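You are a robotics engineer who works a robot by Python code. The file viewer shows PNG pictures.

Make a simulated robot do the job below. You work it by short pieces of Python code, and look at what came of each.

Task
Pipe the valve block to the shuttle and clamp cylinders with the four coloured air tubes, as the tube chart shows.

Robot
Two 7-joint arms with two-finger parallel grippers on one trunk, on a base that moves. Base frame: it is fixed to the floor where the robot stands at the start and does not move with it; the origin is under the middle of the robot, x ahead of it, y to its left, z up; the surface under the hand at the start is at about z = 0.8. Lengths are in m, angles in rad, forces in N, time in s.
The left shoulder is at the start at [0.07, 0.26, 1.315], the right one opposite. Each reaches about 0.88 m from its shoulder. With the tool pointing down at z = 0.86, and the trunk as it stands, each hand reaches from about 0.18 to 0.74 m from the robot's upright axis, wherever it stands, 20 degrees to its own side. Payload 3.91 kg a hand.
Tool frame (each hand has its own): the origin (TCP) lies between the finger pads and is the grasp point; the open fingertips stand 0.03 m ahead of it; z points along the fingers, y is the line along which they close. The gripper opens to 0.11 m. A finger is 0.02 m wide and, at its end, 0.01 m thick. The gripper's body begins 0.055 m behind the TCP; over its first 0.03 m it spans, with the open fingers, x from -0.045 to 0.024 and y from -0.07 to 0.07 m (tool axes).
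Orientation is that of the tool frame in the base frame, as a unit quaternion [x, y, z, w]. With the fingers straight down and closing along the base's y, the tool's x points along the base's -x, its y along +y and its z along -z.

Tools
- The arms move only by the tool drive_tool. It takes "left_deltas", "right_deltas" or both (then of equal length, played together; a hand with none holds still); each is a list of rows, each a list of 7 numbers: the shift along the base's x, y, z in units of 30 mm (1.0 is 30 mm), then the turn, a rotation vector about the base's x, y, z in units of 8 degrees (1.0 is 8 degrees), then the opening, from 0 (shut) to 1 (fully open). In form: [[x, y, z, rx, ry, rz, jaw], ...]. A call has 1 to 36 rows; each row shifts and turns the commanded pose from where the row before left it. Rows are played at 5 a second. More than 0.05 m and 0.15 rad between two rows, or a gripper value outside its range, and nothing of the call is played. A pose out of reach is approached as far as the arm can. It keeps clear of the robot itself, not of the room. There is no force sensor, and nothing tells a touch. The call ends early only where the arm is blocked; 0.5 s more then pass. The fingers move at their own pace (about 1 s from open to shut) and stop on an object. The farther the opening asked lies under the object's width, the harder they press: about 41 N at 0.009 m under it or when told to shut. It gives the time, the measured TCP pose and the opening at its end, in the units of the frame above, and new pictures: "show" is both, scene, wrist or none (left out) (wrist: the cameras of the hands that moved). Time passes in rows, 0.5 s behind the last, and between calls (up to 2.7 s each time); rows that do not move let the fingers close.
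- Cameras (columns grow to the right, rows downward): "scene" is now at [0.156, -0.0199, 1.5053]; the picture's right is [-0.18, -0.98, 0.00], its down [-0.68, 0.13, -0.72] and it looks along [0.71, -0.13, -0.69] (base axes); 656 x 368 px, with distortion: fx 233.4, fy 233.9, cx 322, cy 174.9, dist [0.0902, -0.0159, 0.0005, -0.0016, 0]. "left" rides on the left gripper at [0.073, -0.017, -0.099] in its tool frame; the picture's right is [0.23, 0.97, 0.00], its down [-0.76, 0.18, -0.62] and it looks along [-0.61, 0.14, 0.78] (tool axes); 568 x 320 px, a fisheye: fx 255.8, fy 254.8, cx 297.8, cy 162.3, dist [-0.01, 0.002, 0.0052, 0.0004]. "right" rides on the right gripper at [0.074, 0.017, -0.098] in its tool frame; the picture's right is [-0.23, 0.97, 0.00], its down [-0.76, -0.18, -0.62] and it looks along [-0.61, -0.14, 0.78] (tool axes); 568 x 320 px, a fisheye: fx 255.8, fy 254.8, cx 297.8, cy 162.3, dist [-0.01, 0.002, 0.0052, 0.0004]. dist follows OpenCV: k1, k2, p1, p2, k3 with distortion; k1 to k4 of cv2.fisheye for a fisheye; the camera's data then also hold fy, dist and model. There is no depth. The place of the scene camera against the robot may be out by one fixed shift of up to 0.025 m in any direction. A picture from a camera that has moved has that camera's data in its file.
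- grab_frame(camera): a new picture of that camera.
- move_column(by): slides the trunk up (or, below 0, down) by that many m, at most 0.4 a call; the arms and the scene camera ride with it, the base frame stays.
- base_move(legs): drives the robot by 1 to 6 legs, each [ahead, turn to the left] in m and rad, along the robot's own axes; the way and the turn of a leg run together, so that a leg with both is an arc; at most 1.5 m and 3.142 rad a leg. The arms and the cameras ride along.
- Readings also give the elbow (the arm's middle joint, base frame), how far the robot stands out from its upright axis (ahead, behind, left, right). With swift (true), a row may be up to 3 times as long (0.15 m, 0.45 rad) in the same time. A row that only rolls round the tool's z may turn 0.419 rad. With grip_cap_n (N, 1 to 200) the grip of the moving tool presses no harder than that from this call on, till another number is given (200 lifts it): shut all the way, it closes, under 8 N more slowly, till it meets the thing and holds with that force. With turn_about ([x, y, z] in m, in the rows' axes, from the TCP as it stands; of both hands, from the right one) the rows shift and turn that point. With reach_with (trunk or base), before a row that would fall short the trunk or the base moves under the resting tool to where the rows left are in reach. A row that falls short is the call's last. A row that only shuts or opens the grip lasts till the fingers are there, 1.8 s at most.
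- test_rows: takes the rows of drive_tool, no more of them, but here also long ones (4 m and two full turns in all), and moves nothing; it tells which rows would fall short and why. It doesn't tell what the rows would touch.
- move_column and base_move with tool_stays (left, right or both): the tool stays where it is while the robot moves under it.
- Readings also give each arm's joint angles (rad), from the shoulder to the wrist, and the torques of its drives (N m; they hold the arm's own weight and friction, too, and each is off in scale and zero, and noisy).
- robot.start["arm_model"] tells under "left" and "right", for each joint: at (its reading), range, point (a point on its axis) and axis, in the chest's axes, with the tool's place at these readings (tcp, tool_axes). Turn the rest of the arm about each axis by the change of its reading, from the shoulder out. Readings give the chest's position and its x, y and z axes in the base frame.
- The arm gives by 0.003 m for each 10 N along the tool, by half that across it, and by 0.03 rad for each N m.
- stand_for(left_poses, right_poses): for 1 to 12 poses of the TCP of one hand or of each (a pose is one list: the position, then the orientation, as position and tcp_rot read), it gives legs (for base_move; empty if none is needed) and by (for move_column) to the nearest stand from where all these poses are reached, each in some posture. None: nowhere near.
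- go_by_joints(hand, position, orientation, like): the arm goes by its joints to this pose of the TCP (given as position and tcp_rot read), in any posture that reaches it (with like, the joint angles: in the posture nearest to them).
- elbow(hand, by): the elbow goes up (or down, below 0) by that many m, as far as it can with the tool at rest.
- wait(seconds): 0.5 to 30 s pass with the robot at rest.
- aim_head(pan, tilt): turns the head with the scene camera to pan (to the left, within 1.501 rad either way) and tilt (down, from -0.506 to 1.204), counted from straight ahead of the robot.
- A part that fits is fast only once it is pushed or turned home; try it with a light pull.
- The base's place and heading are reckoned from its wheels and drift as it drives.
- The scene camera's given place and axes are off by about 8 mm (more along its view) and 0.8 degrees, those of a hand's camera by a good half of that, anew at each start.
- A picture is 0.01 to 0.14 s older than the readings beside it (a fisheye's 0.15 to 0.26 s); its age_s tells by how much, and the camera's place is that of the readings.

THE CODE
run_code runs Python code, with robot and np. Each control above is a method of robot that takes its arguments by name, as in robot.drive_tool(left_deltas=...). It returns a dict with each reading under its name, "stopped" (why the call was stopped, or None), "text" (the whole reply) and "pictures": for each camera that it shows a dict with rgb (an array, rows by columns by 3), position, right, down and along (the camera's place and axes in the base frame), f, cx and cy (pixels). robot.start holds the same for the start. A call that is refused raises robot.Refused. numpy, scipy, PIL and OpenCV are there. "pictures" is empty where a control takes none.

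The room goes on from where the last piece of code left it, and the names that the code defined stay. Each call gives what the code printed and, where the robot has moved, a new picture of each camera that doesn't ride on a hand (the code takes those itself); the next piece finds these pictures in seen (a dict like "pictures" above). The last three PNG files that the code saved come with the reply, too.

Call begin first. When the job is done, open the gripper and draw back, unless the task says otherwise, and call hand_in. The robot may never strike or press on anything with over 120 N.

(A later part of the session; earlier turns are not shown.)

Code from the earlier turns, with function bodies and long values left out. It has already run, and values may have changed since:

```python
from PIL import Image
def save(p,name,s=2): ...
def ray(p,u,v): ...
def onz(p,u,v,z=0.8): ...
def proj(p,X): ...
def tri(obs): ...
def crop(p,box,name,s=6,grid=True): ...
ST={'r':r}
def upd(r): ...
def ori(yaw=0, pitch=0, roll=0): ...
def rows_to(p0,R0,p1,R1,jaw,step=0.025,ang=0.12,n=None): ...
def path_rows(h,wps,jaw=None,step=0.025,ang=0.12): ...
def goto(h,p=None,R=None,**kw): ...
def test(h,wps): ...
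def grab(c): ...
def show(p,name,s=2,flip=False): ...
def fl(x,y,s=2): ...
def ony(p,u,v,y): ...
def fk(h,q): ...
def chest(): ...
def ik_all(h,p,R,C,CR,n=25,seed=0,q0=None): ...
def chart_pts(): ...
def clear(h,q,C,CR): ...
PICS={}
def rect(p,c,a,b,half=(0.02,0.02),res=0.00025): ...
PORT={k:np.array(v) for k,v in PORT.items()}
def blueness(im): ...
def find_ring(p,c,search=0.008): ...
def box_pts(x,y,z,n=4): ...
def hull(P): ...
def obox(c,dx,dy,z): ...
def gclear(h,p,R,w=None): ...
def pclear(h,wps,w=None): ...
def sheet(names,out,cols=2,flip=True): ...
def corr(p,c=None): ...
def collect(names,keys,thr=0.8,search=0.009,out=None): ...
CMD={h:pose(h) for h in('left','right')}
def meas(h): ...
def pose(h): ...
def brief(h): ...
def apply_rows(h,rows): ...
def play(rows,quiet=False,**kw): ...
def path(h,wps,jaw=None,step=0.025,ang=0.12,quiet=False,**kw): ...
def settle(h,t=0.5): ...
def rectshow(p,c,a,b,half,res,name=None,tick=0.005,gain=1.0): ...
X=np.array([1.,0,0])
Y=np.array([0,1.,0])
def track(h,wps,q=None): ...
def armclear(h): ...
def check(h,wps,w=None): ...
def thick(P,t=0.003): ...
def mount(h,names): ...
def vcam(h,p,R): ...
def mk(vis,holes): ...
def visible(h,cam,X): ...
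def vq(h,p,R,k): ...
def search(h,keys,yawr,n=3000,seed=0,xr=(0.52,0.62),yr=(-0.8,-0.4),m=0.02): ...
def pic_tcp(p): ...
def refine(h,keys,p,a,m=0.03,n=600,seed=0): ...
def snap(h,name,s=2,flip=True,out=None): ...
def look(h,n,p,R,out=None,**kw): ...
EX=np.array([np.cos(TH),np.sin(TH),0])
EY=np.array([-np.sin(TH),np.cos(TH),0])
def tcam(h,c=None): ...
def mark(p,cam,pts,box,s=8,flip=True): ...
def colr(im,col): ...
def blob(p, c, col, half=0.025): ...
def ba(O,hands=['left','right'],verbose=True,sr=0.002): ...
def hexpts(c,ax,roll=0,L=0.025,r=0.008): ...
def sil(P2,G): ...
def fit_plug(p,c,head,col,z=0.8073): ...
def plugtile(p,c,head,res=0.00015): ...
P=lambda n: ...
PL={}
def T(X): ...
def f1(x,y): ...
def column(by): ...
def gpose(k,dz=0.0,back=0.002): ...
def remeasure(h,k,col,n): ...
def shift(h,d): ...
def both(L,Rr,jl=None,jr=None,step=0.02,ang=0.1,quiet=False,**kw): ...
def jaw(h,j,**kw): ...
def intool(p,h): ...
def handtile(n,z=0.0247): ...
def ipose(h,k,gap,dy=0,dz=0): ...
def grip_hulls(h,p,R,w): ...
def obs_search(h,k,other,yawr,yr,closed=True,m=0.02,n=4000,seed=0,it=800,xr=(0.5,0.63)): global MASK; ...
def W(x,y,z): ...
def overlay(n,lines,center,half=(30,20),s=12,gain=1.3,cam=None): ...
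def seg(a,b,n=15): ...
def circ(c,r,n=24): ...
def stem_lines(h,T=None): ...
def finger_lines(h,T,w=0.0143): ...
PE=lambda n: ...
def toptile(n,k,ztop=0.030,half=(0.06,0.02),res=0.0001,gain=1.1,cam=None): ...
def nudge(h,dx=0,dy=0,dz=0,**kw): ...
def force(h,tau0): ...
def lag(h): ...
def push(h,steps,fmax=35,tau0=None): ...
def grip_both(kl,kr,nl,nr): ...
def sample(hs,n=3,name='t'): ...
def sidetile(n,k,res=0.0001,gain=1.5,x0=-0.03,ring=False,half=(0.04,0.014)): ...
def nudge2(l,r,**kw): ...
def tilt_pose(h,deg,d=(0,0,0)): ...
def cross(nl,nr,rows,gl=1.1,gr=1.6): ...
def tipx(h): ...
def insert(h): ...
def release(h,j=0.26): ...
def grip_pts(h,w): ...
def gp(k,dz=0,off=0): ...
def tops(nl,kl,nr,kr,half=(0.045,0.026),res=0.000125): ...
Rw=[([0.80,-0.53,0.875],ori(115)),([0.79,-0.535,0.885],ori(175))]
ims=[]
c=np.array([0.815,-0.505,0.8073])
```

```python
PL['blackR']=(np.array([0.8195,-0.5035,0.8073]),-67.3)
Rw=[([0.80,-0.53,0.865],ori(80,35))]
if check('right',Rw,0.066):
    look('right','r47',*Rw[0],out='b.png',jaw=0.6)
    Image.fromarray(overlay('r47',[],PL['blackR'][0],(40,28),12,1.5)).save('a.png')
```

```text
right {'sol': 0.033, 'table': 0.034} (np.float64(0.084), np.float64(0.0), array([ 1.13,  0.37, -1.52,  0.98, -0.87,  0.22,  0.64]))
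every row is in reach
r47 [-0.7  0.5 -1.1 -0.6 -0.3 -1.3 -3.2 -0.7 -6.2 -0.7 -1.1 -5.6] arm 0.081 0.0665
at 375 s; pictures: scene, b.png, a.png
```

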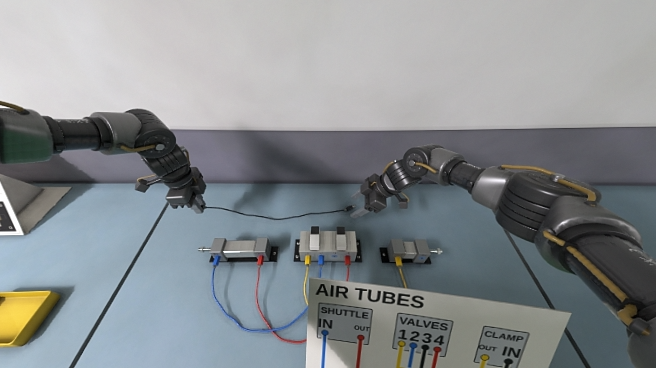

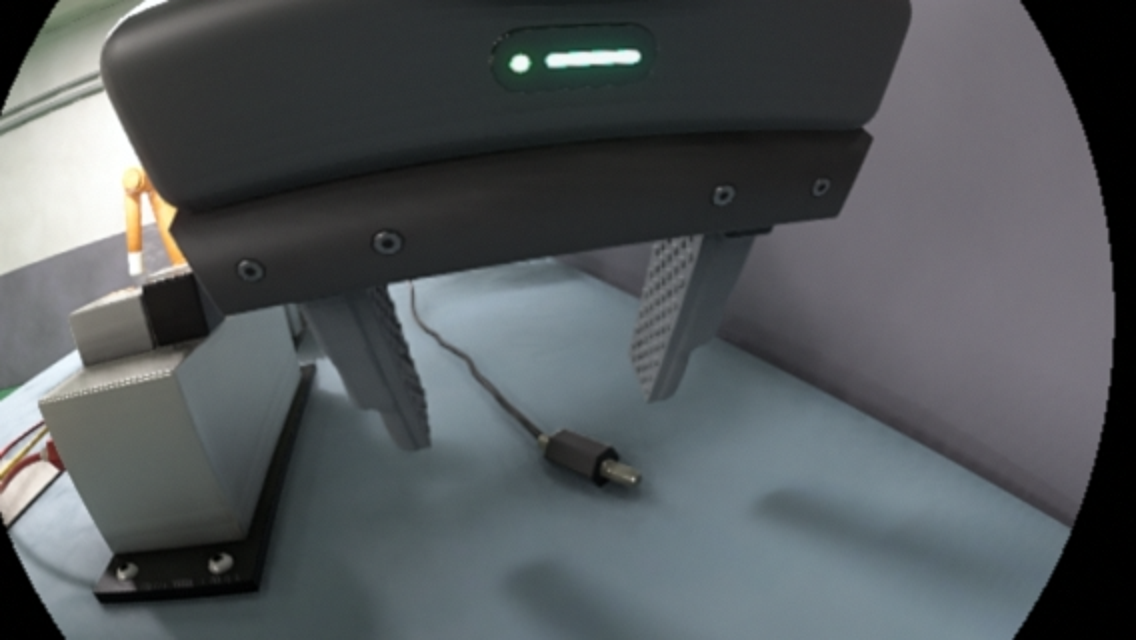

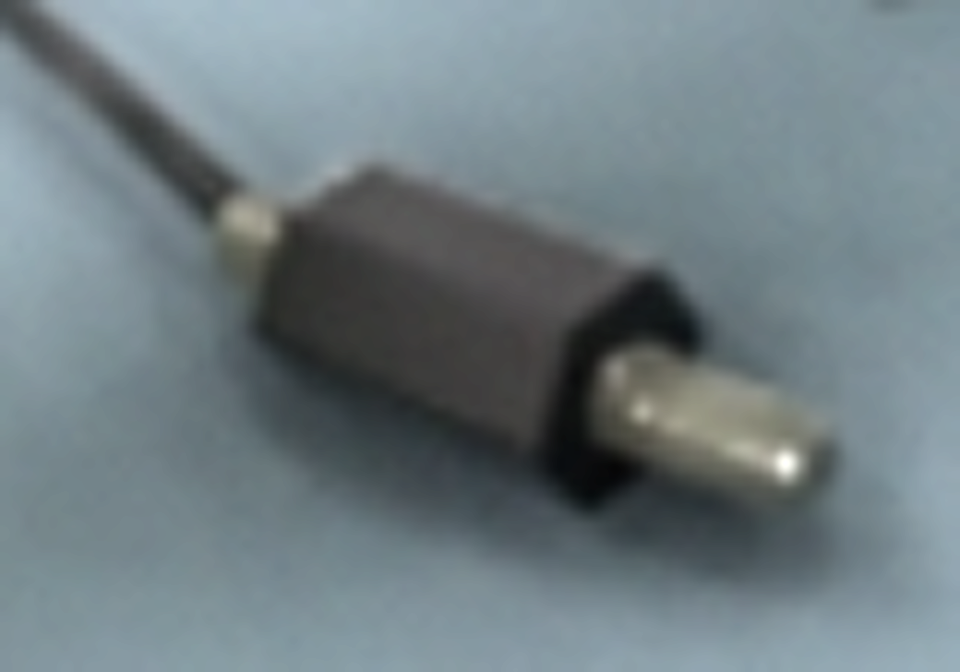

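```python
cam=P('r47'); cc=proj(cam,PL['blackR'][0])[0].astype(int)
def ov(x,y): return (cc[0]-40+(959-x+.5)/12-.5, cc[1]-28+(671-y+.5)/12-.5)
def w46(a,b): return proj(P('r46'),np.array([0.815,-0.505,0.8073])-Y*a/1000-X*b/1000)[0]
print('tip',tri([(cam,*ov(810,465)),(P('r46'),*w46(22,-14.3))]))
print('stem root',tri([(cam,*ov(622,385)),(P('r46'),*w46(9.8,-8.8))]))
print('ferrule end',tri([(cam,*ov(238,222)),(P('r46'),*w46(-20.3,3.2))]))
Image.fromarray(overlay('r47',[(hexpts(PL['blackR'][0],np.array([np.cos(np.radians(-67.3)),np.sin(np.radians(-67.3)),0])),(0,255,0))],PL['blackR'][0],(40,28),12,1.5)).save('a.png')
```

```text
tip (array([ 0.8294, -0.5271,  0.8072]), [0.0001, 0.0001])
stem root (array([ 0.8239, -0.5151,  0.8081]), [0.0001, 0.0001])
ferrule end (array([ 0.8118, -0.485 ,  0.8079]), [0.0001, 0.0001])
at 375 s; pictures: a.png
```

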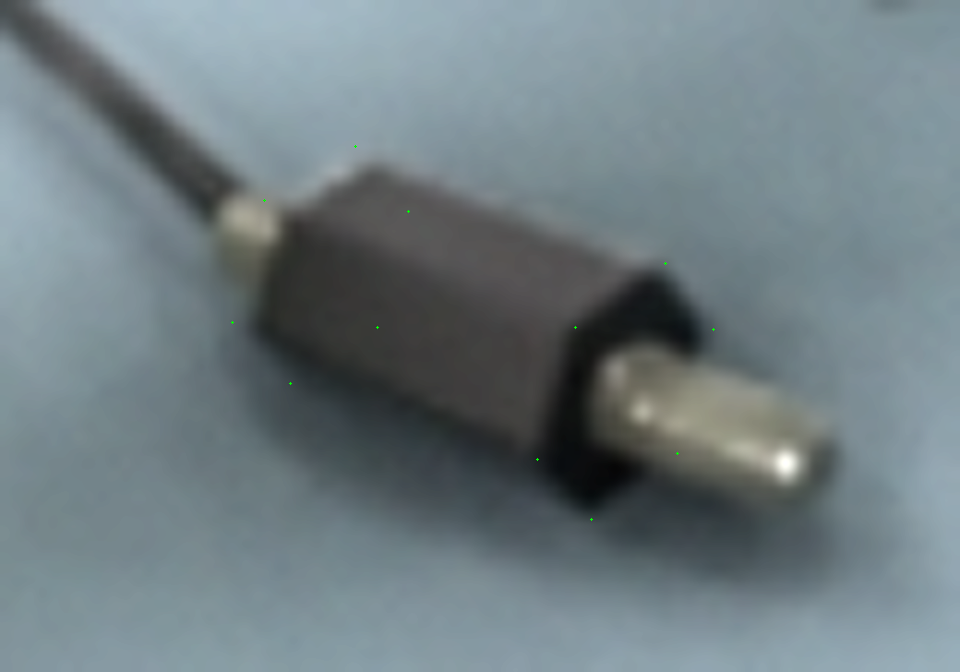

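```python
PL['blackR']=(np.array([0.8197,-0.5037,0.8073]),-67.3)
Rw=[gp('blackR',0.04),gp('blackR',0.02)]
if check('right',Rw+[gp('blackR',0.001)],0.04):
    path('right',Rw,jaw=0.33,step=0.015); settle('right'); snap('right','r48')
    p_,R_=gp('blackR',0.001); goto('right',p_+[0.0005,-0.001,0],R_,step=0.006); settle('right'); snap('right','r49a'); print(PICS['r49a']['dbg'][:6])
    Image.fromarray(handtile('r49a')).save('b.png')
```

```text
right {'sol': 0.048, 'table': 0.003, 'wall': 0.046} (np.float64(0.092), np.float64(0.0), array([ 1.24, -0.25, -2.4 ,  0.3 , -0.96,  0.55,  0.39]))
every row is in reach
right t 377.3 cmd [ 0.8189 -0.5019  0.852 ] err mm [-0.5 -0.2 -0.1] rot mrad [-2.  1. -5.] w 0.0361 stop None
right t 379.1 cmd [ 0.8194 -0.5029  0.833 ] err mm [-0.1  0.6 -1.5] rot mrad [-2.  1. -5.] w 0.0361 stop None
[-1.2368  1.7791 -0.4404 -0.0282  0.6549 -1.5   ]
at 380 s; pictures: scene, b.png
```

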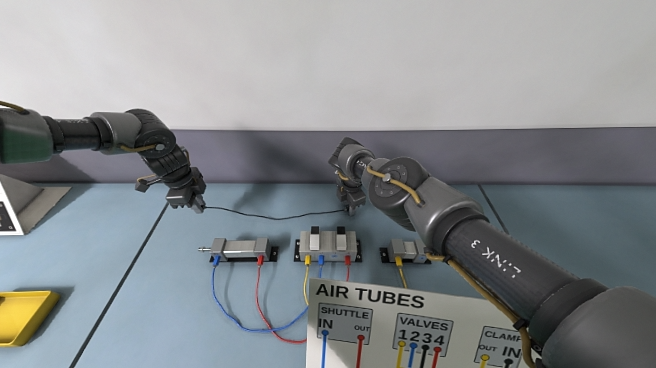

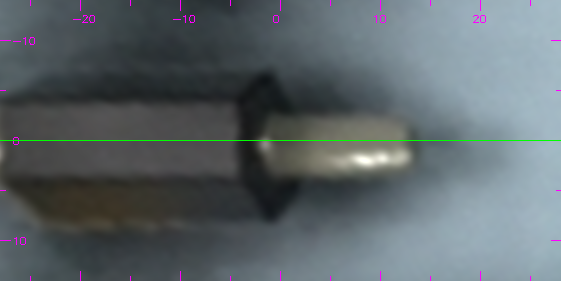

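```python
jaw('right',0); settle('right'); snap('right','r49b'); print(PICS['r49b']['dbg'][:6])
L=[([0.795,-0.06,0.94],None),([0.77,-0.11,1.05],ori(-93)),([0.68,-0.2,1.05],ori(-98)),([0.605,-0.27,1.05],ori(-105))]
Rr=[([0.815,-0.505,0.87],None),([0.76,-0.555,1.05],ori(95)),([0.67,-0.645,1.05],ori(95)),([0.575,-0.71,1.05],ori(98))]
if check('left',L)&check('right',Rr):
    both(L,Rr,step=0.015); settle('left'); print(armclear('left'),armclear('right'))
    snap('left','l50'); snap('right','r50'); sheet(['l50','r50'],'a.png')
    Image.fromarray(np.vstack([np.hstack([handtile(n) for n in r]) for r in(('l41b','r49b'),('l50','r50'))])).save('b.png')
```

```text
right t 380.4 cmd [ 0.8194 -0.5029  0.833 ] err mm [-0.1 -0.  -1.7] rot mrad [-3. -1. -5.] w 0.0144 stop None
[-0.443   0.4827 -1.6609 -0.1282 -0.0451 -1.7   ]
left {} (np.float64(0.1), np.float64(0.0), array([ 1.8 ,  0.29, -1.92,  2.2 , -1.21,  0.01,  1.69]))
every row is in reach
right {'sol': 0.044, 'table': 0.003, 'wall': 0.045} (np.float64(0.09), np.float64(0.0), array([ 1.69,  0.89, -1.78,  2.27, -1.43, -0.02,  1.15]))
every row is in reach
left t 388.2 cmd [ 0.605 -0.27   1.05 ] err mm [1.5 0.6 0.9] rot mrad [1. 8. 2.] w 0.0146 stop None
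right t 388.2 cmd [ 0.575 -0.71   1.05 ] err mm [ 0.5  1.  -1.8] rot mrad [-1. -2. -1.] w 0.0144 stop None
0.101 0.089
at 389 s; pictures: scene, a.png, b.png
```

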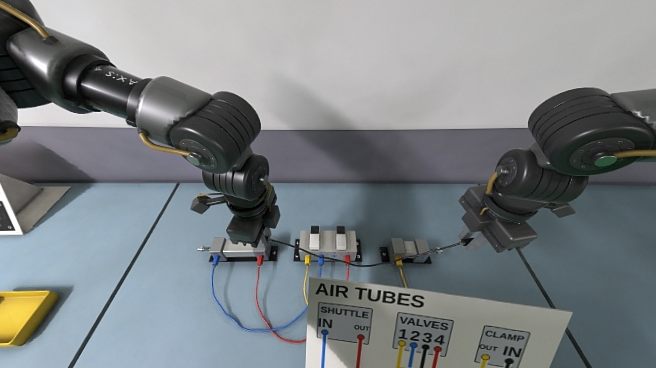

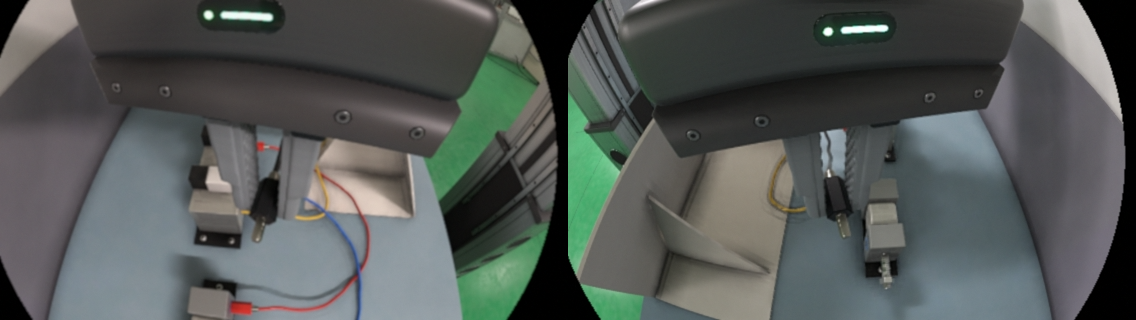

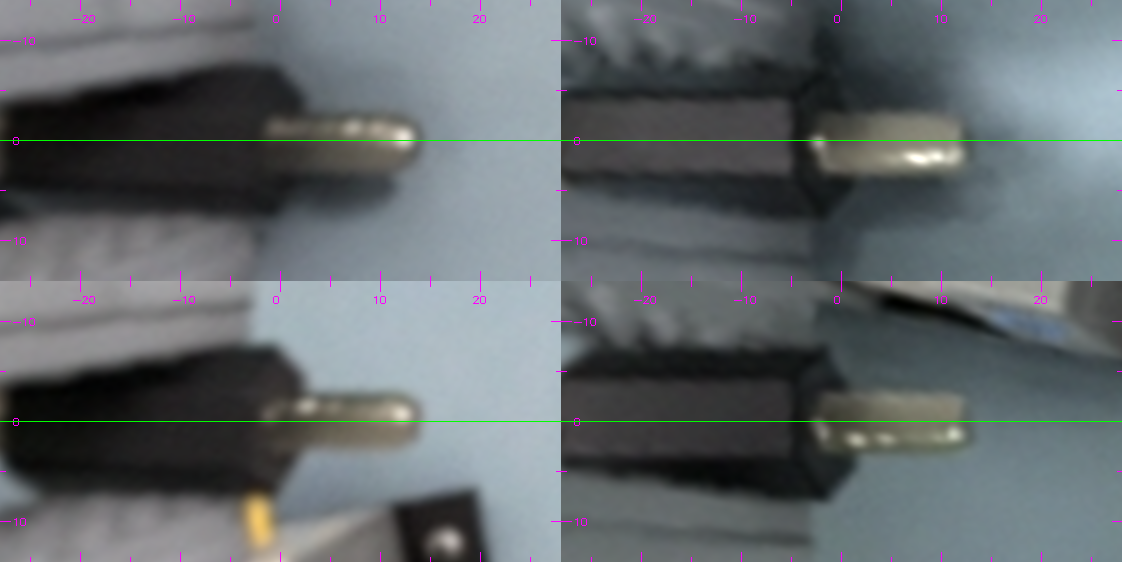

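```python
TIP={'left':np.array([0.0291,0,0.0248]),'right':np.array([0.028,0.0002,0.0245])}
pl=ipose('left','v3',0.018,dz=0.0005); pr=ipose('right','cIN',0.018,dz=0.0005); print(pl[0],pr[0])
L=[([0.6,-0.33,1.04],ori(-140)),(np.r_[pl[0][:2],1.0],pl[1]),(pl[0]+[0,0,0.04],pl[1]),pl]
Rr=[([0.572,-0.70,1.04],ori(135)),(np.r_[pr[0][:2],1.0],pr[1]),(pr[0]+[0,0,0.04],pr[1]),pr]
if check('left',L+[ipose('left','v3',-0.026)],0.0145)&check('right',Rr,0.0145):
    both(L[:3],Rr[:3],step=0.012); settle('left'); print(armclear('left'),armclear('right'))
    snap('left','l51'); snap('right','r51'); sheet(['l51','r51'],'a.png'); print(PICS['l51']['dbg'][:6],PICS['r51']['dbg'][:6])
```

```text
[ 0.5881 -0.4308  0.8668] [ 0.572  -0.6786  0.8661]
left {'chart': 0.03, 'valve': -0.007, 'sol': -0.007, 'table': 0.036, 'gusL': 0.036} (np.float64(0.039), np.float64(0.0), array([ 1.47, -0.22, -2.21,  1.43, -0.95, -0.02,  0.11]))
every row is in reach
right {'clamp': 0.036, 'table': 0.036} (np.float64(0.063), np.float64(0.0), array([ 1.44,  0.68, -2.18,  1.98, -0.96, -0.36, -0.36]))
every row is in reach
left t 394.1 cmd [ 0.5881 -0.4308  0.9068] err mm [ 1.1  0.5 -0.8] rot mrad [ 2. -2.  2.] w 0.0146 stop None
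right t 394.1 cmd [ 0.572  -0.6786  0.9061] err mm [-1.8  1.2  0.1] rot mrad [-2.  0. -4.] w 0.0144 stop None
0.044 0.067
[-0.5465 -1.9983  1.3754  0.6964  0.2744 -0.8508] [-1.2783  2.4232 -0.0276 -2.102   1.1827 -0.1821]
at 395 s; pictures: scene, a.png
```

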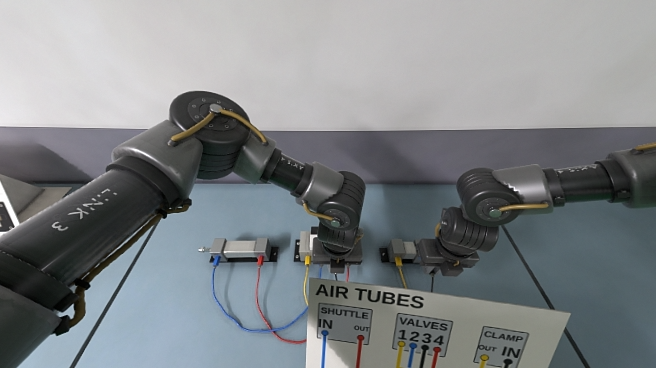

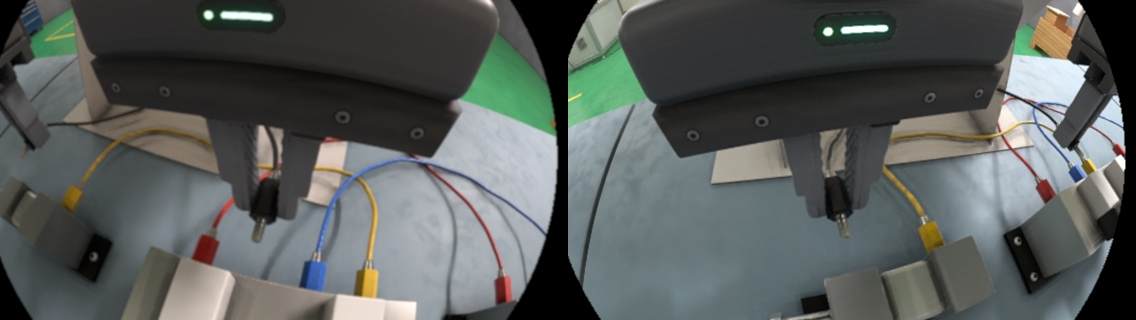

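```python
both([pl],[pr],step=0.008); nudge2((2,0,0),(2,0,0)); settle('left'); snap('left','k1l'); snap('right','k1r'); print(PICS['k1l']['dbg'],PICS['k1r']['dbg'])
cross('k1l','k1r',(('v4','cOUT'),('v3','cIN')),gl=1.1,gr=2.0)
tops('k1l','v3','k1r','cIN',half=(0.066,0.036),res=0.00018); sheet(['k1l','k1r'],'c.png')
```

```text
left t 396.4 cmd [ 0.5881 -0.4308  0.8668] err mm [ 0.2 -0.8 -0.7] rot mrad [ 2. -2.  2.] w 0.0146 stop None
right t 396.4 cmd [ 0.572  -0.6786  0.8661] err mm [-0.   0.2  0.1] rot mrad [-2.  0. -4.] w 0.0144 stop None
left t 397.0 cmd [ 0.5901 -0.4309  0.8668] err mm [-0.3 -0.6 -0.7] rot mrad [ 2. -2.  2.] w 0.0146 stop None
right t 397.0 cmd [ 0.574  -0.6787  0.8661] err mm [-0.3 -0.5 -1.2] rot mrad [-2.  0. -4.] w 0.0144 stop None
[-0.5122 -2.1144 -0.2502 -0.2985 -0.5819 -0.5508  0.7433 -2.5792  5.3459
  1.9276 -2.0714  1.8678] [ 0.4377  2.1625 -0.4629 -0.2968 -0.2736 -1.1821 -1.4432 -0.6671 -6.9665
 -1.9993  0.0719 -4.1302]
at 398 s; pictures: scene, a.png, b.png, c.png
```

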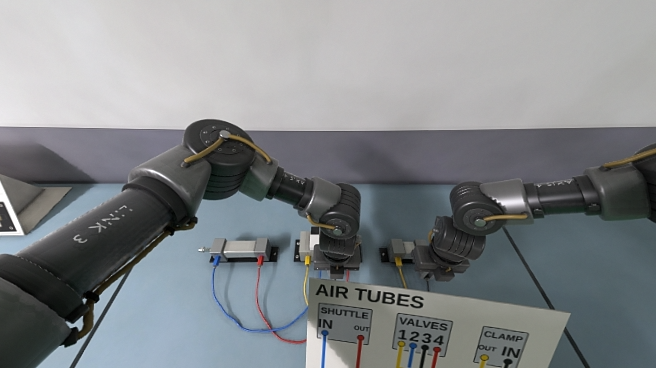

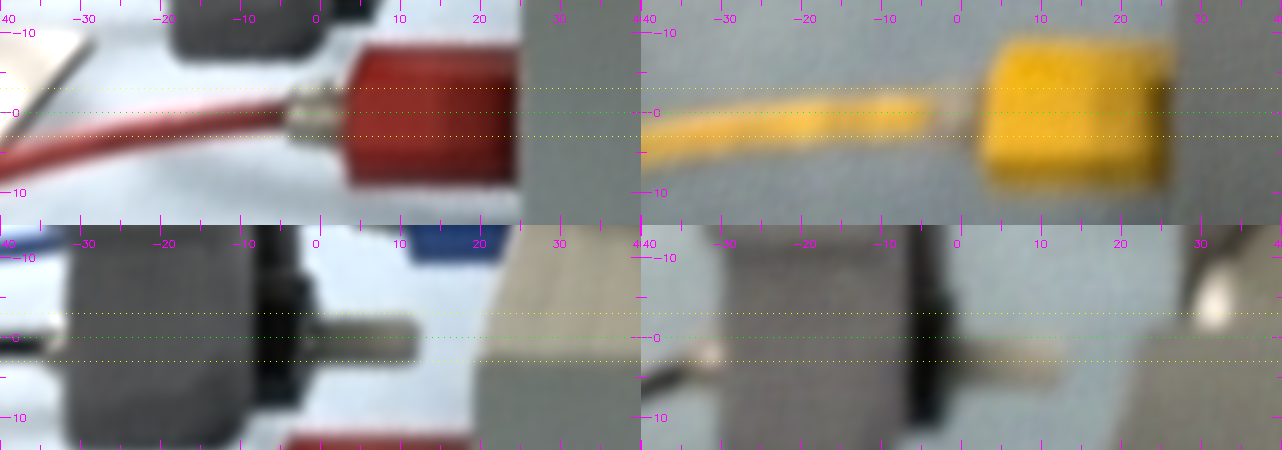

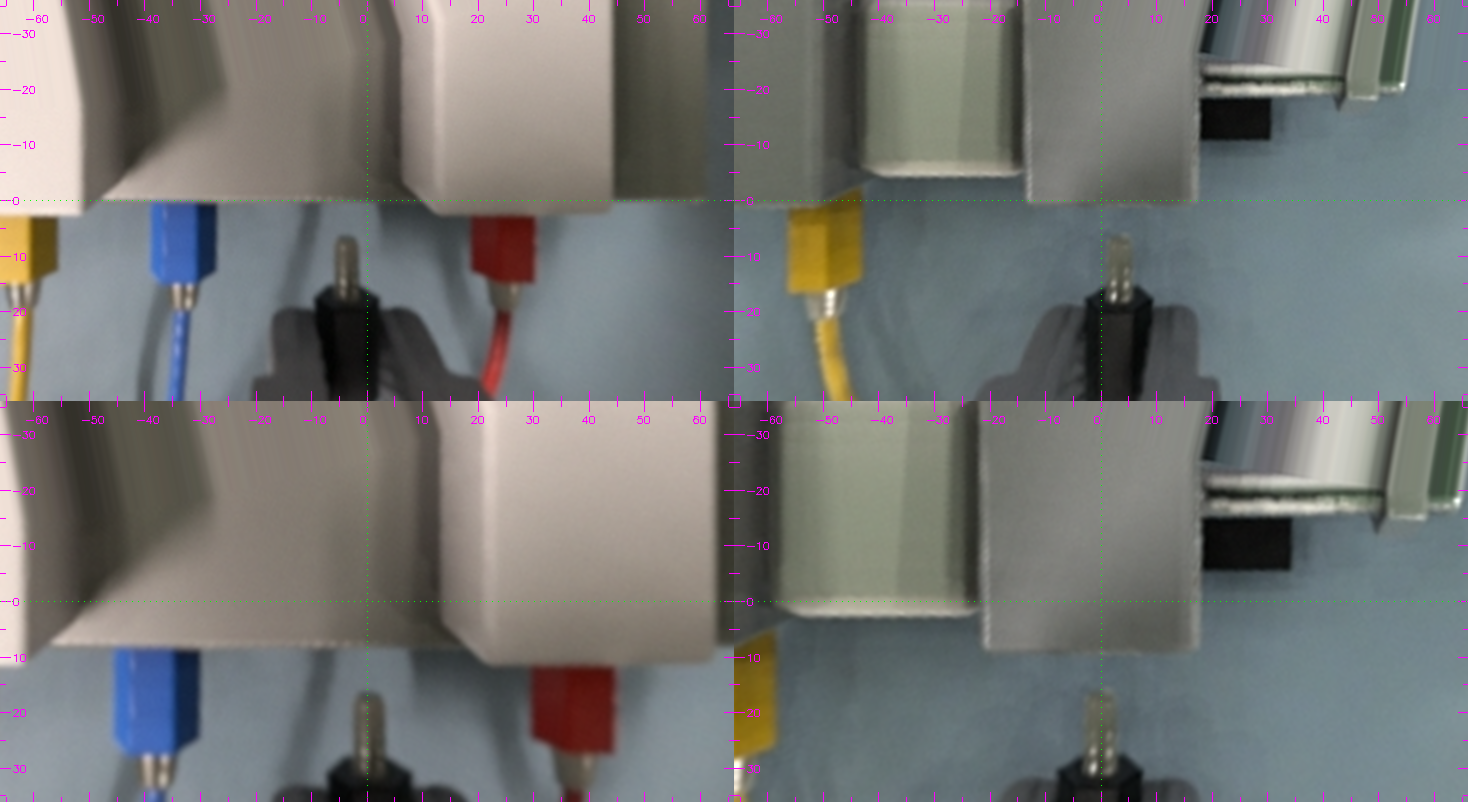

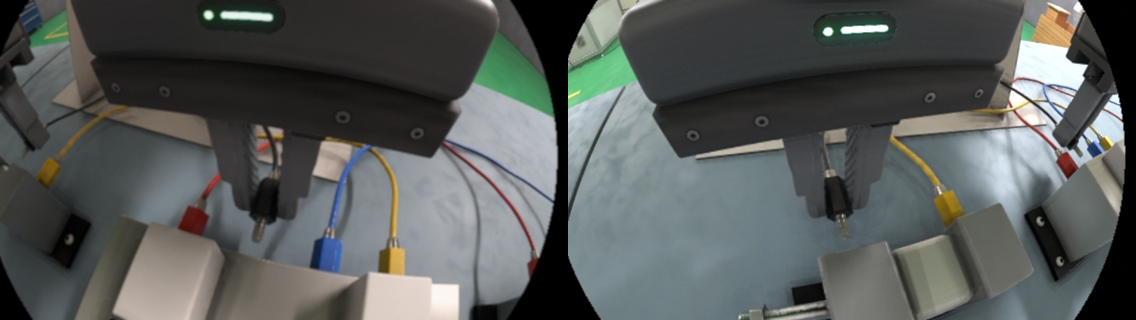

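```python
nudge2((1,0.7,0),(1,-1.9,1.6)); settle('left'); snap('left','k2l'); snap('right','k2r')
cross('k2l','k2r',(('v4','cOUT'),('v3','cIN')),gl=1.1,gr=2.0)
tops('k2l','v3','k2r','cIN',half=(0.05,0.028),res=0.00014)
```

```text
left t 398.0 cmd [ 0.5911 -0.4303  0.8668] err mm [-0.5 -0.6 -0.4] rot mrad [ 2. -2. -0.] w 0.0146 stop None
right t 398.0 cmd [ 0.5749 -0.6807  0.8677] err mm [-1.2  0.1 -0.8] rot mrad [-2.  0. -4.] w 0.0144 stop None
at 399 s; pictures: scene, a.png, b.png
```

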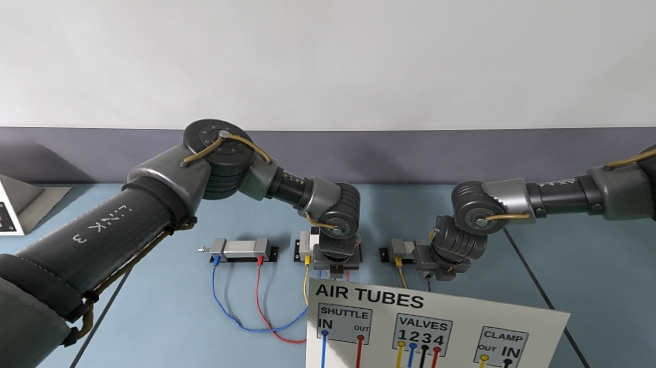

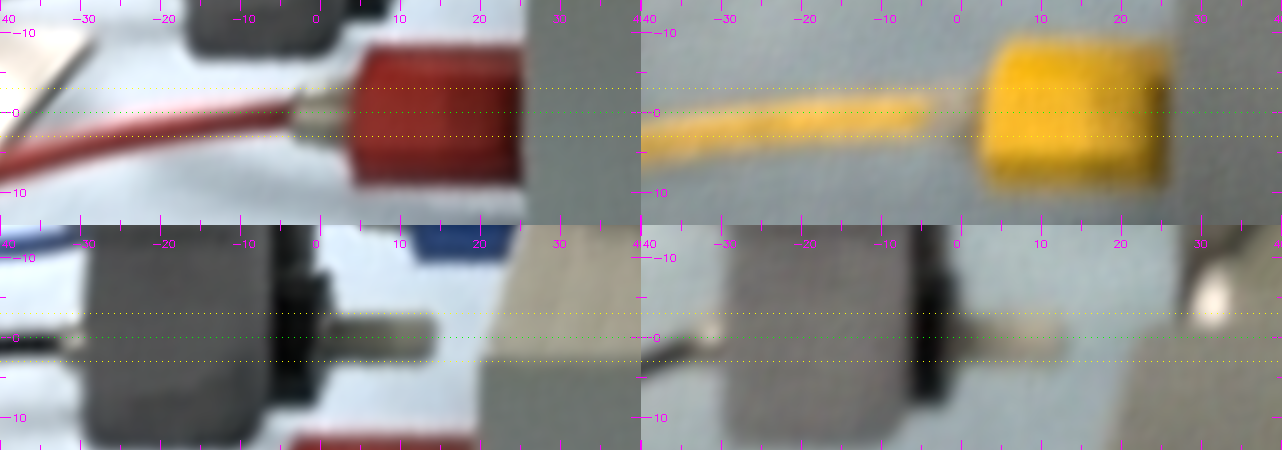

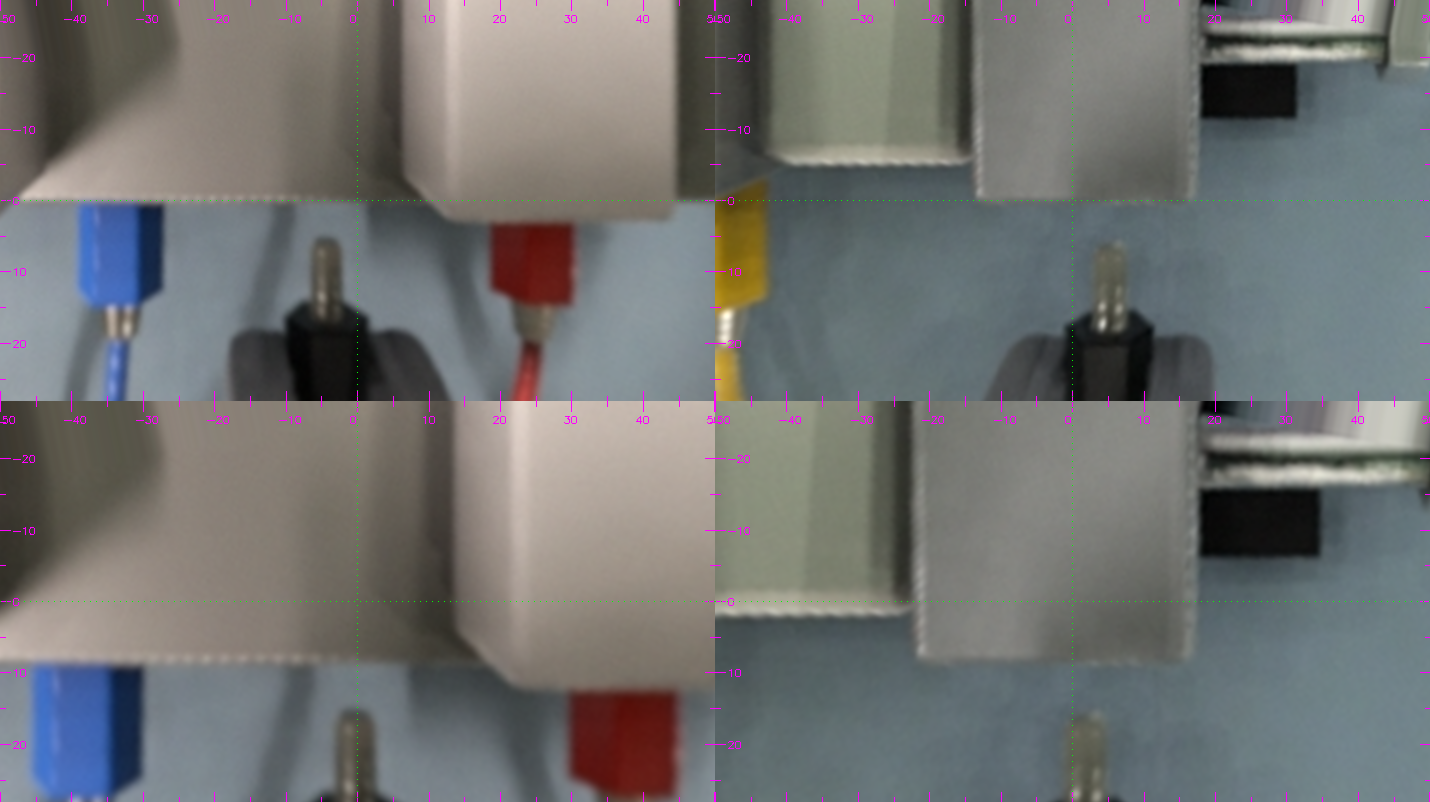

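```python
okl=insert('left')
okr=insert('right') if okl else None
snap('left','k4l'); snap('right','k4r'); sheet(['k4l','k4r'],'a.png')
```

```text
left cmd -2.0 true -3.5 lag [-1.5  0.2 -0.2] F [ 0.8 -0.3  0.7] w 0.0146
left cmd 1.0 true 0.7 lag [-0.3 -0.8 -0.3] F [-0.3  0.6  3.1] w 0.0146
left cmd 4.0 true 2.3 lag [-1.7 -0.6 -0.4] F [0.6 1.2 1.4] w 0.0146
left cmd 7.0 true 5.0 lag [-2.   0.3 -1.7] F [5.2 1.5 2.9] w 0.0146
left cmd 10.0 true 7.9 lag [-2.1 -1.2 -0.2] F [5.1 2.7 5.4] w 0.0146
left cmd 13.0 true 8.6 lag [-4.4  0.7  0. ] F [7.6 0.8 6. ] w 0.0146
left cmd 16.0 true 10.8 lag [-5.2 -0.1  0.7] F [12.9  0.5  2.7] w 0.0146
left cmd 19.0 true 13.7 lag [-5.3 -0.6  0.5] F [11.3  0.9  1.8] w 0.0146
left cmd 22.0 true 13.8 lag [-8.2 -0.6  0.6] F [15.7  1.1  1.6] w 0.0146
left cmd 25.0 true 14.0 lag [-11.   -0.6   0.7] F [21.  -0.1  2.6] w 0.0146
left cmd 28.0 true 14.2 lag [-13.8  -0.6   0.7] F [26.5 -0.2  4.8] w 0.0146
  pull cmd 14.2 true 13.8 F [0.5 3.9 4.7]
  pull cmd 11.2 true 14.3 F [-4.7  4.1  3.3]
  pull cmd 8.2 true 14.1 F [-9.5  4.9  2.6]
held True
right cmd -2.0 true -2.3 lag [-0.3  1.6 -1.1] F [-0.7 -0.5  3.8] w 0.0144
right cmd 1.0 true 0.7 lag [-0.3  0.6 -1.4] F [ 2.2 -0.1 -0.8] w 0.0144
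right cmd 4.0 true 2.9 lag [-1.1  1.1 -1.2] F [ 1.7 -1.6  1.5] w 0.0144
right cmd 7.0 true 5.2 lag [-1.8  1.4 -0.9] F [ 4.5 -1.2  1.9] w 0.0144
right cmd 10.0 true 7.4 lag [-2.6  2.1 -0.4] F [ 5.1 -2.1 -1.5] w 0.0144
right cmd 13.0 true 8.0 lag [-5.   0.7 -0.4] F [ 8.4 -0.3  0.7] w 0.0144
right cmd 16.0 true 8.9 lag [-7.1  0.8 -0.1] F [14.  -2.7 -0.1] w 0.0144
right cmd 19.0 true 14.2 lag [-4.8  0.1 -1.8] F [11.2 -2.3  2. ] w 0.0144
right cmd 22.0 true 14.3 lag [-7.7  0.2 -1.8] F [16.3 -2.6 -1.8] w 0.0144
right cmd 25.0 true 14.4 lag [-10.6   0.1  -1.8] F [19.3 -3.   0.2] w 0.0144
right cmd 28.0 true 14.3 lag [-13.7   0.3  -1.2] F [24.2 -2.3  3.4] w 0.0144
  pull cmd 14.3 true 14.6 F [ 0.4 -3.   3.4]
  pull cmd 11.3 true 14.2 F [-5.5 -2.1  1.2]
  pull cmd 8.3 true 14.1 F [-9.9 -1.5  3.7]
held True
at 421 s; pictures: scene, a.png
```

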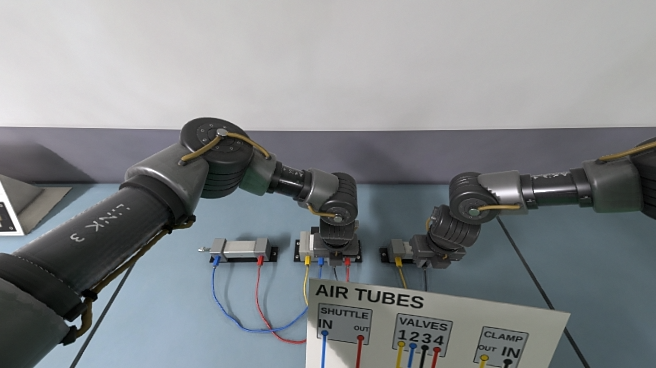

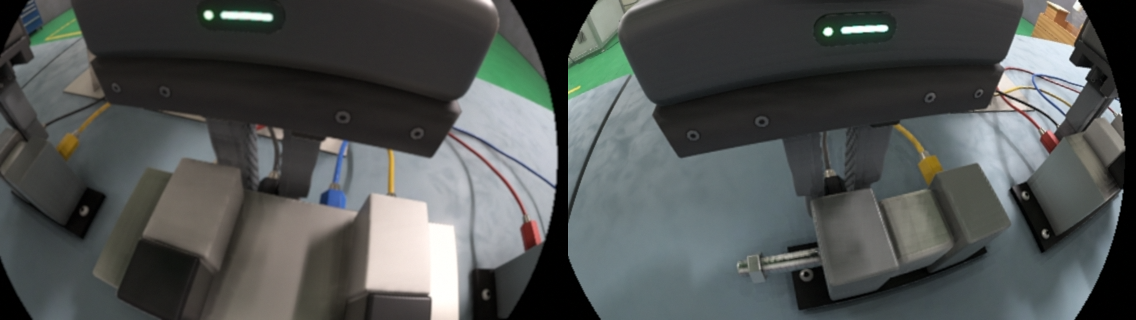

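```python
release('left',0.22); release('right')
L=[([0.63,-0.42,1.02],ori(-150)),([0.62,-0.36,1.0],ori(-95))]; Rr=[([0.62,-0.70,1.02],ori(150)),([0.6,-0.68,1.0],ori(86))]
if check('left',L,0.11)&check('right',Rr,0.11):
    both(L[:1],Rr[:1]); both(L[1:],Rr[1:],jl=1.0,jr=1.0); settle('left',1)
    snap('left','f1',out='a.png'); snap('right','f2',out='b.png')
```

```text
left t 424.6 cmd [ 0.6203 -0.4324  0.9768] err mm [-0.6  1.5 -0.2] rot mrad [ 0.  4. -0.] w 0.0246 stop None
right t 427.8 cmd [ 0.6035 -0.6828  0.9777] err mm [0.2 0.9 0. ] rot mrad [ 4. -6. -2.] w 0.0285 stop None
left {'chart': 0.035} (np.float64(0.071), np.float64(0.0), array([ 1.55,  0.08, -1.8 ,  1.87, -1.36, -0.09,  1.77]))
every row is in reach
right {} (np.float64(0.101), np.float64(0.0), array([ 1.66,  0.74, -1.99,  2.13, -1.23, -0.13,  1.34]))
every row is in reach
left t 429.7 cmd [ 0.63 -0.42  1.02] err mm [ 0.4 -0.2  0. ] rot mrad [6. 2. 5.] w 0.0246 stop None
right t 429.7 cmd [ 0.62 -0.7   1.02] err mm [ 1.   0.  -2.2] rot mrad [ 3. -3.  2.] w 0.0285 stop None
left t 432.4 cmd [ 0.62 -0.36  1.  ] err mm [-0.1  1.   0. ] rot mrad [ 1. -1.  4.] w 0.11 stop None
right t 432.4 cmd [ 0.6  -0.68  1.  ] err mm [-0.8  1.5 -0.7] rot mrad [1. 1. 3.] w 0.11 stop None
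at 433 s; pictures: scene, a.png, b.png
```

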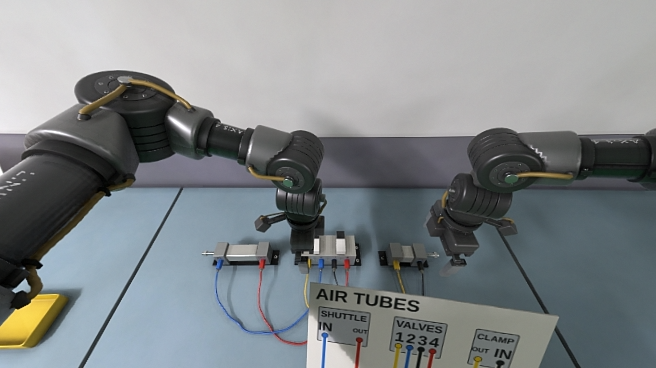

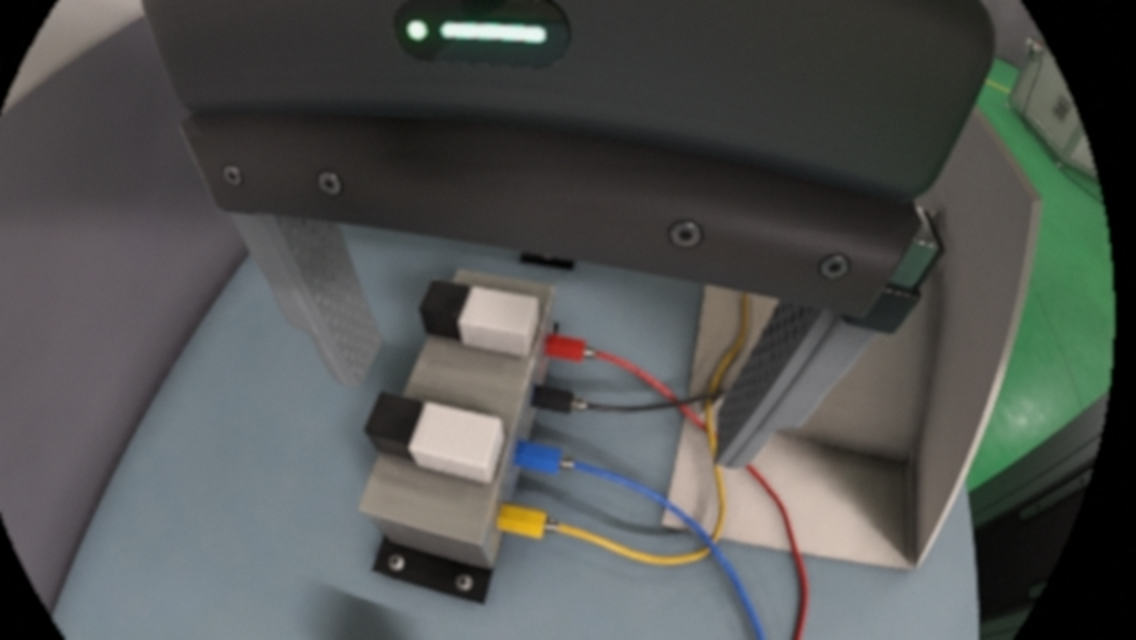

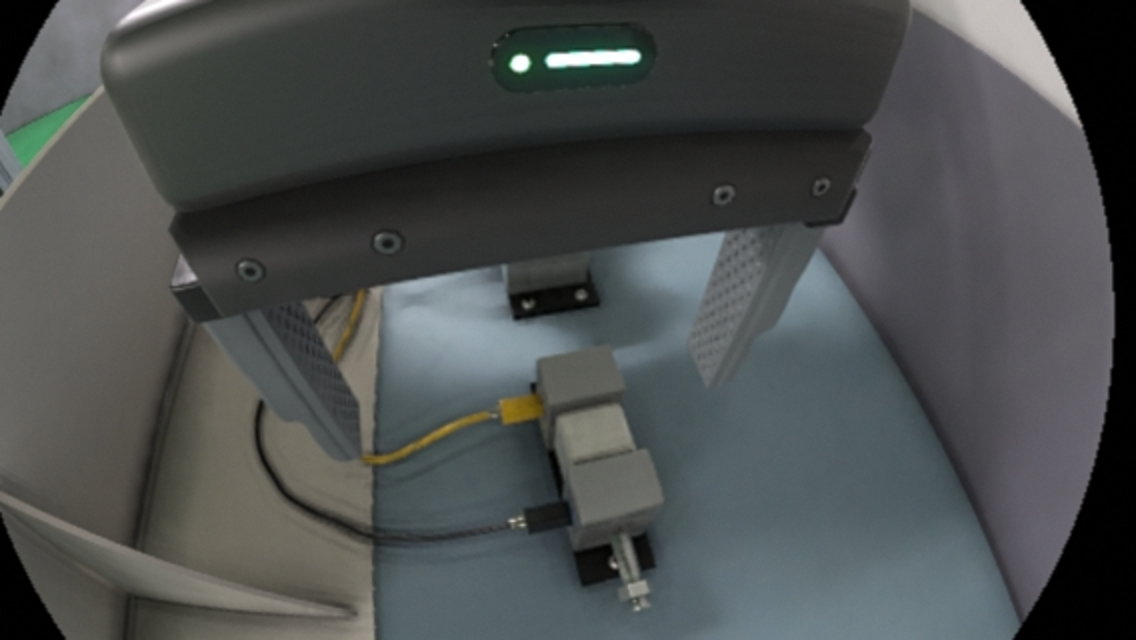

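```python
L=[([0.64,-0.16,0.98],ori(-95))]; Rr=[([0.585,-0.57,1.02],ori(86,-5))]
if check('left',L,0.11)&check('right',Rr,0.11):
    both(L,Rr); settle('left'); snap('left','f3',out='a.png'); snap('right','f4',out='b.png')
tiles=[]
for n,ks in(('f3',('sIN','sOUT')),('f1',('v1','v2')),('f1',('v3','v4')),('f2',('cOUT','cIN'))):
    tiles.append(np.hstack([rectshow(P(n),PORT[k]-0.015*EX,EX,-EY,(0.03,0.012),0.000125,gain=1.3) for k in ks]))
Image.fromarray(np.vstack(tiles)).save('c.png')
L=[([0.62,-0.1,1.1],ori(-95)),([0.6,0.0,1.12],ori(-95))]; Rr=[([0.6,-0.66,1.12],ori(86)),([0.58,-0.8,1.14],ori(86))]
if check('left',L,0.11)&check('right',Rr,0.11): both(L,Rr)
settle('left',3)
sc=grab('scene'); print(ST['r']['chest position'], proj(sc,[[0.4939,-0.3656,1.0579],[0.4197,-0.7793,1.0634]]))
```

```text
left {'chart': 0.037} (np.float64(0.076), np.float64(0.0), array([ 1.52,  0.61, -1.94,  2.06, -1.23, -0.22,  1.41]))
every row is in reach
right {'chart': 0.034} (np.float64(0.069), np.float64(0.0), array([ 1.6 ,  0.38, -1.91,  2.16, -1.37, -0.14,  1.75]))
every row is in reach
left t 436.1 cmd [ 0.64 -0.16  0.98] err mm [ 0.5  0.6 -0.4] rot mrad [-1. -1.  4.] w 0.11 stop None
right t 436.1 cmd [ 0.585 -0.57   1.02 ] err mm [-2.   0.9 -2.2] rot mrad [-2. -1.  2.] w 0.11 stop None
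left {} (np.float64(0.202), np.float64(0.0), array([ 2.04,  1.12, -2.05,  2.34, -1.4 ,  0.11,  1.18]))
every row is in reach
right {'chart': 0.034} (np.float64(0.075), np.float64(0.0), array([ 2.12,  1.06, -2.13,  2.16, -1.37,  0.18,  1.04]))
every row is in reach
left t 440.1 cmd [ 0.6  -0.    1.12] err mm [-1.1  1.2  0. ] rot mrad [-1. -1.  4.] w 0.11 stop None
right t 440.1 cmd [ 0.58 -0.8   1.14] err mm [-1.   1.7 -2.3] rot mrad [-1. -1.  2.] w 0.11 stop None
[0.197, -0.3627, 1.344] [[311.1658 281.444 ]
 [564.4037 314.2787]]
at 443 s; pictures: scene, a.png, b.png, c.png
```

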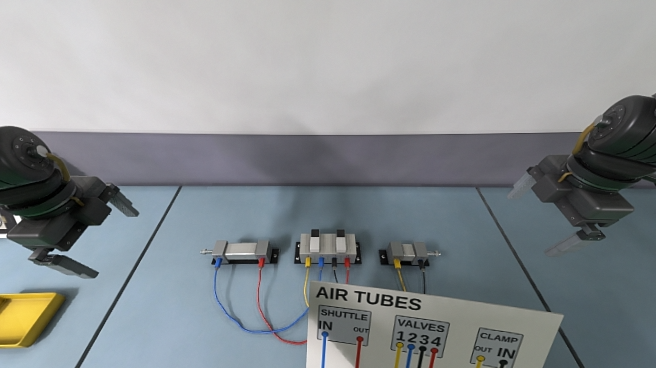

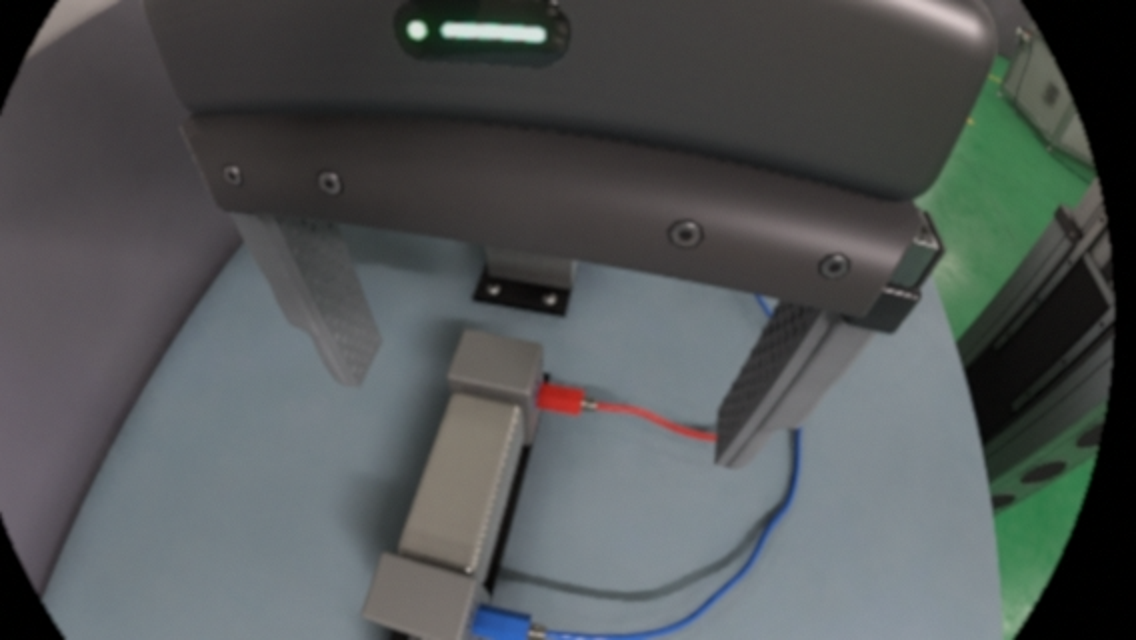

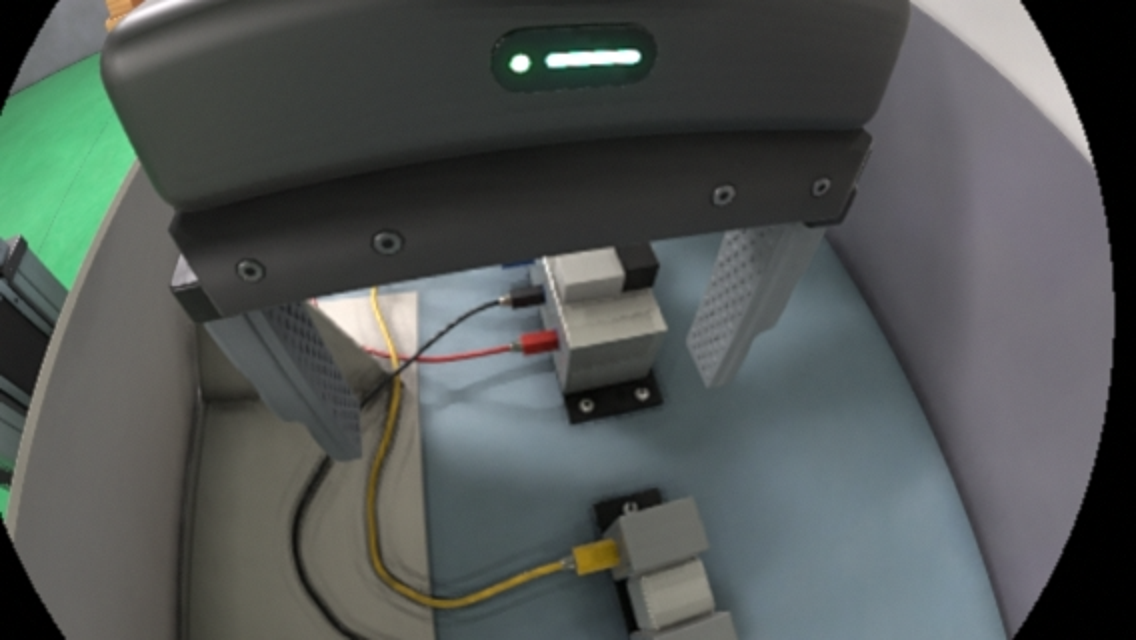

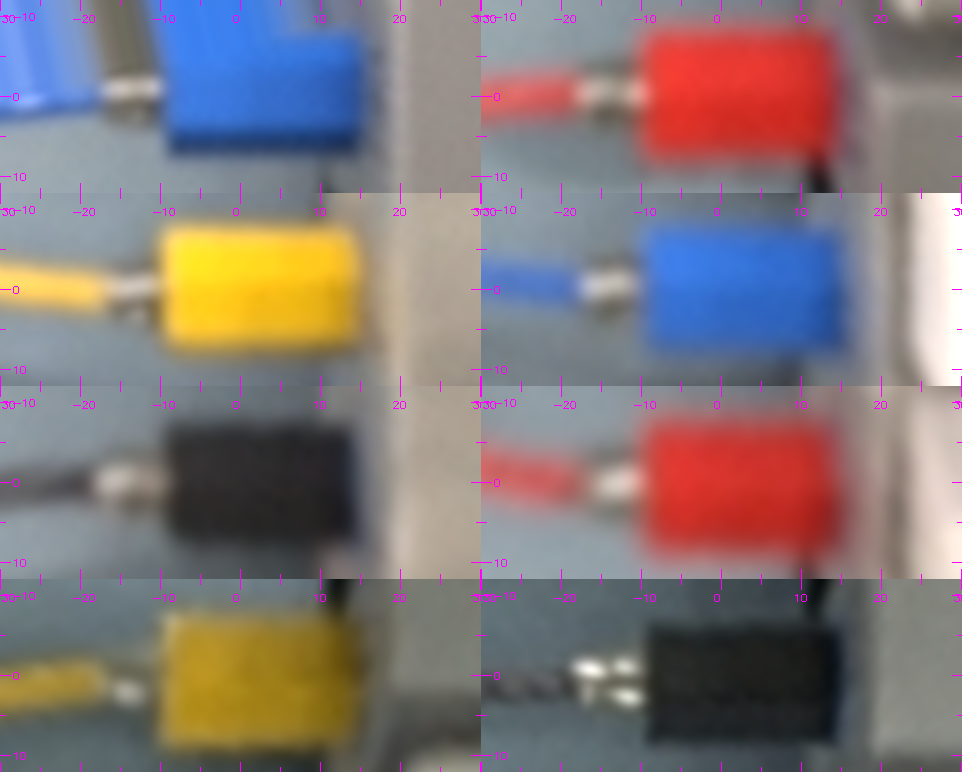

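Request:
hand_in()

```text
Handed in.
```

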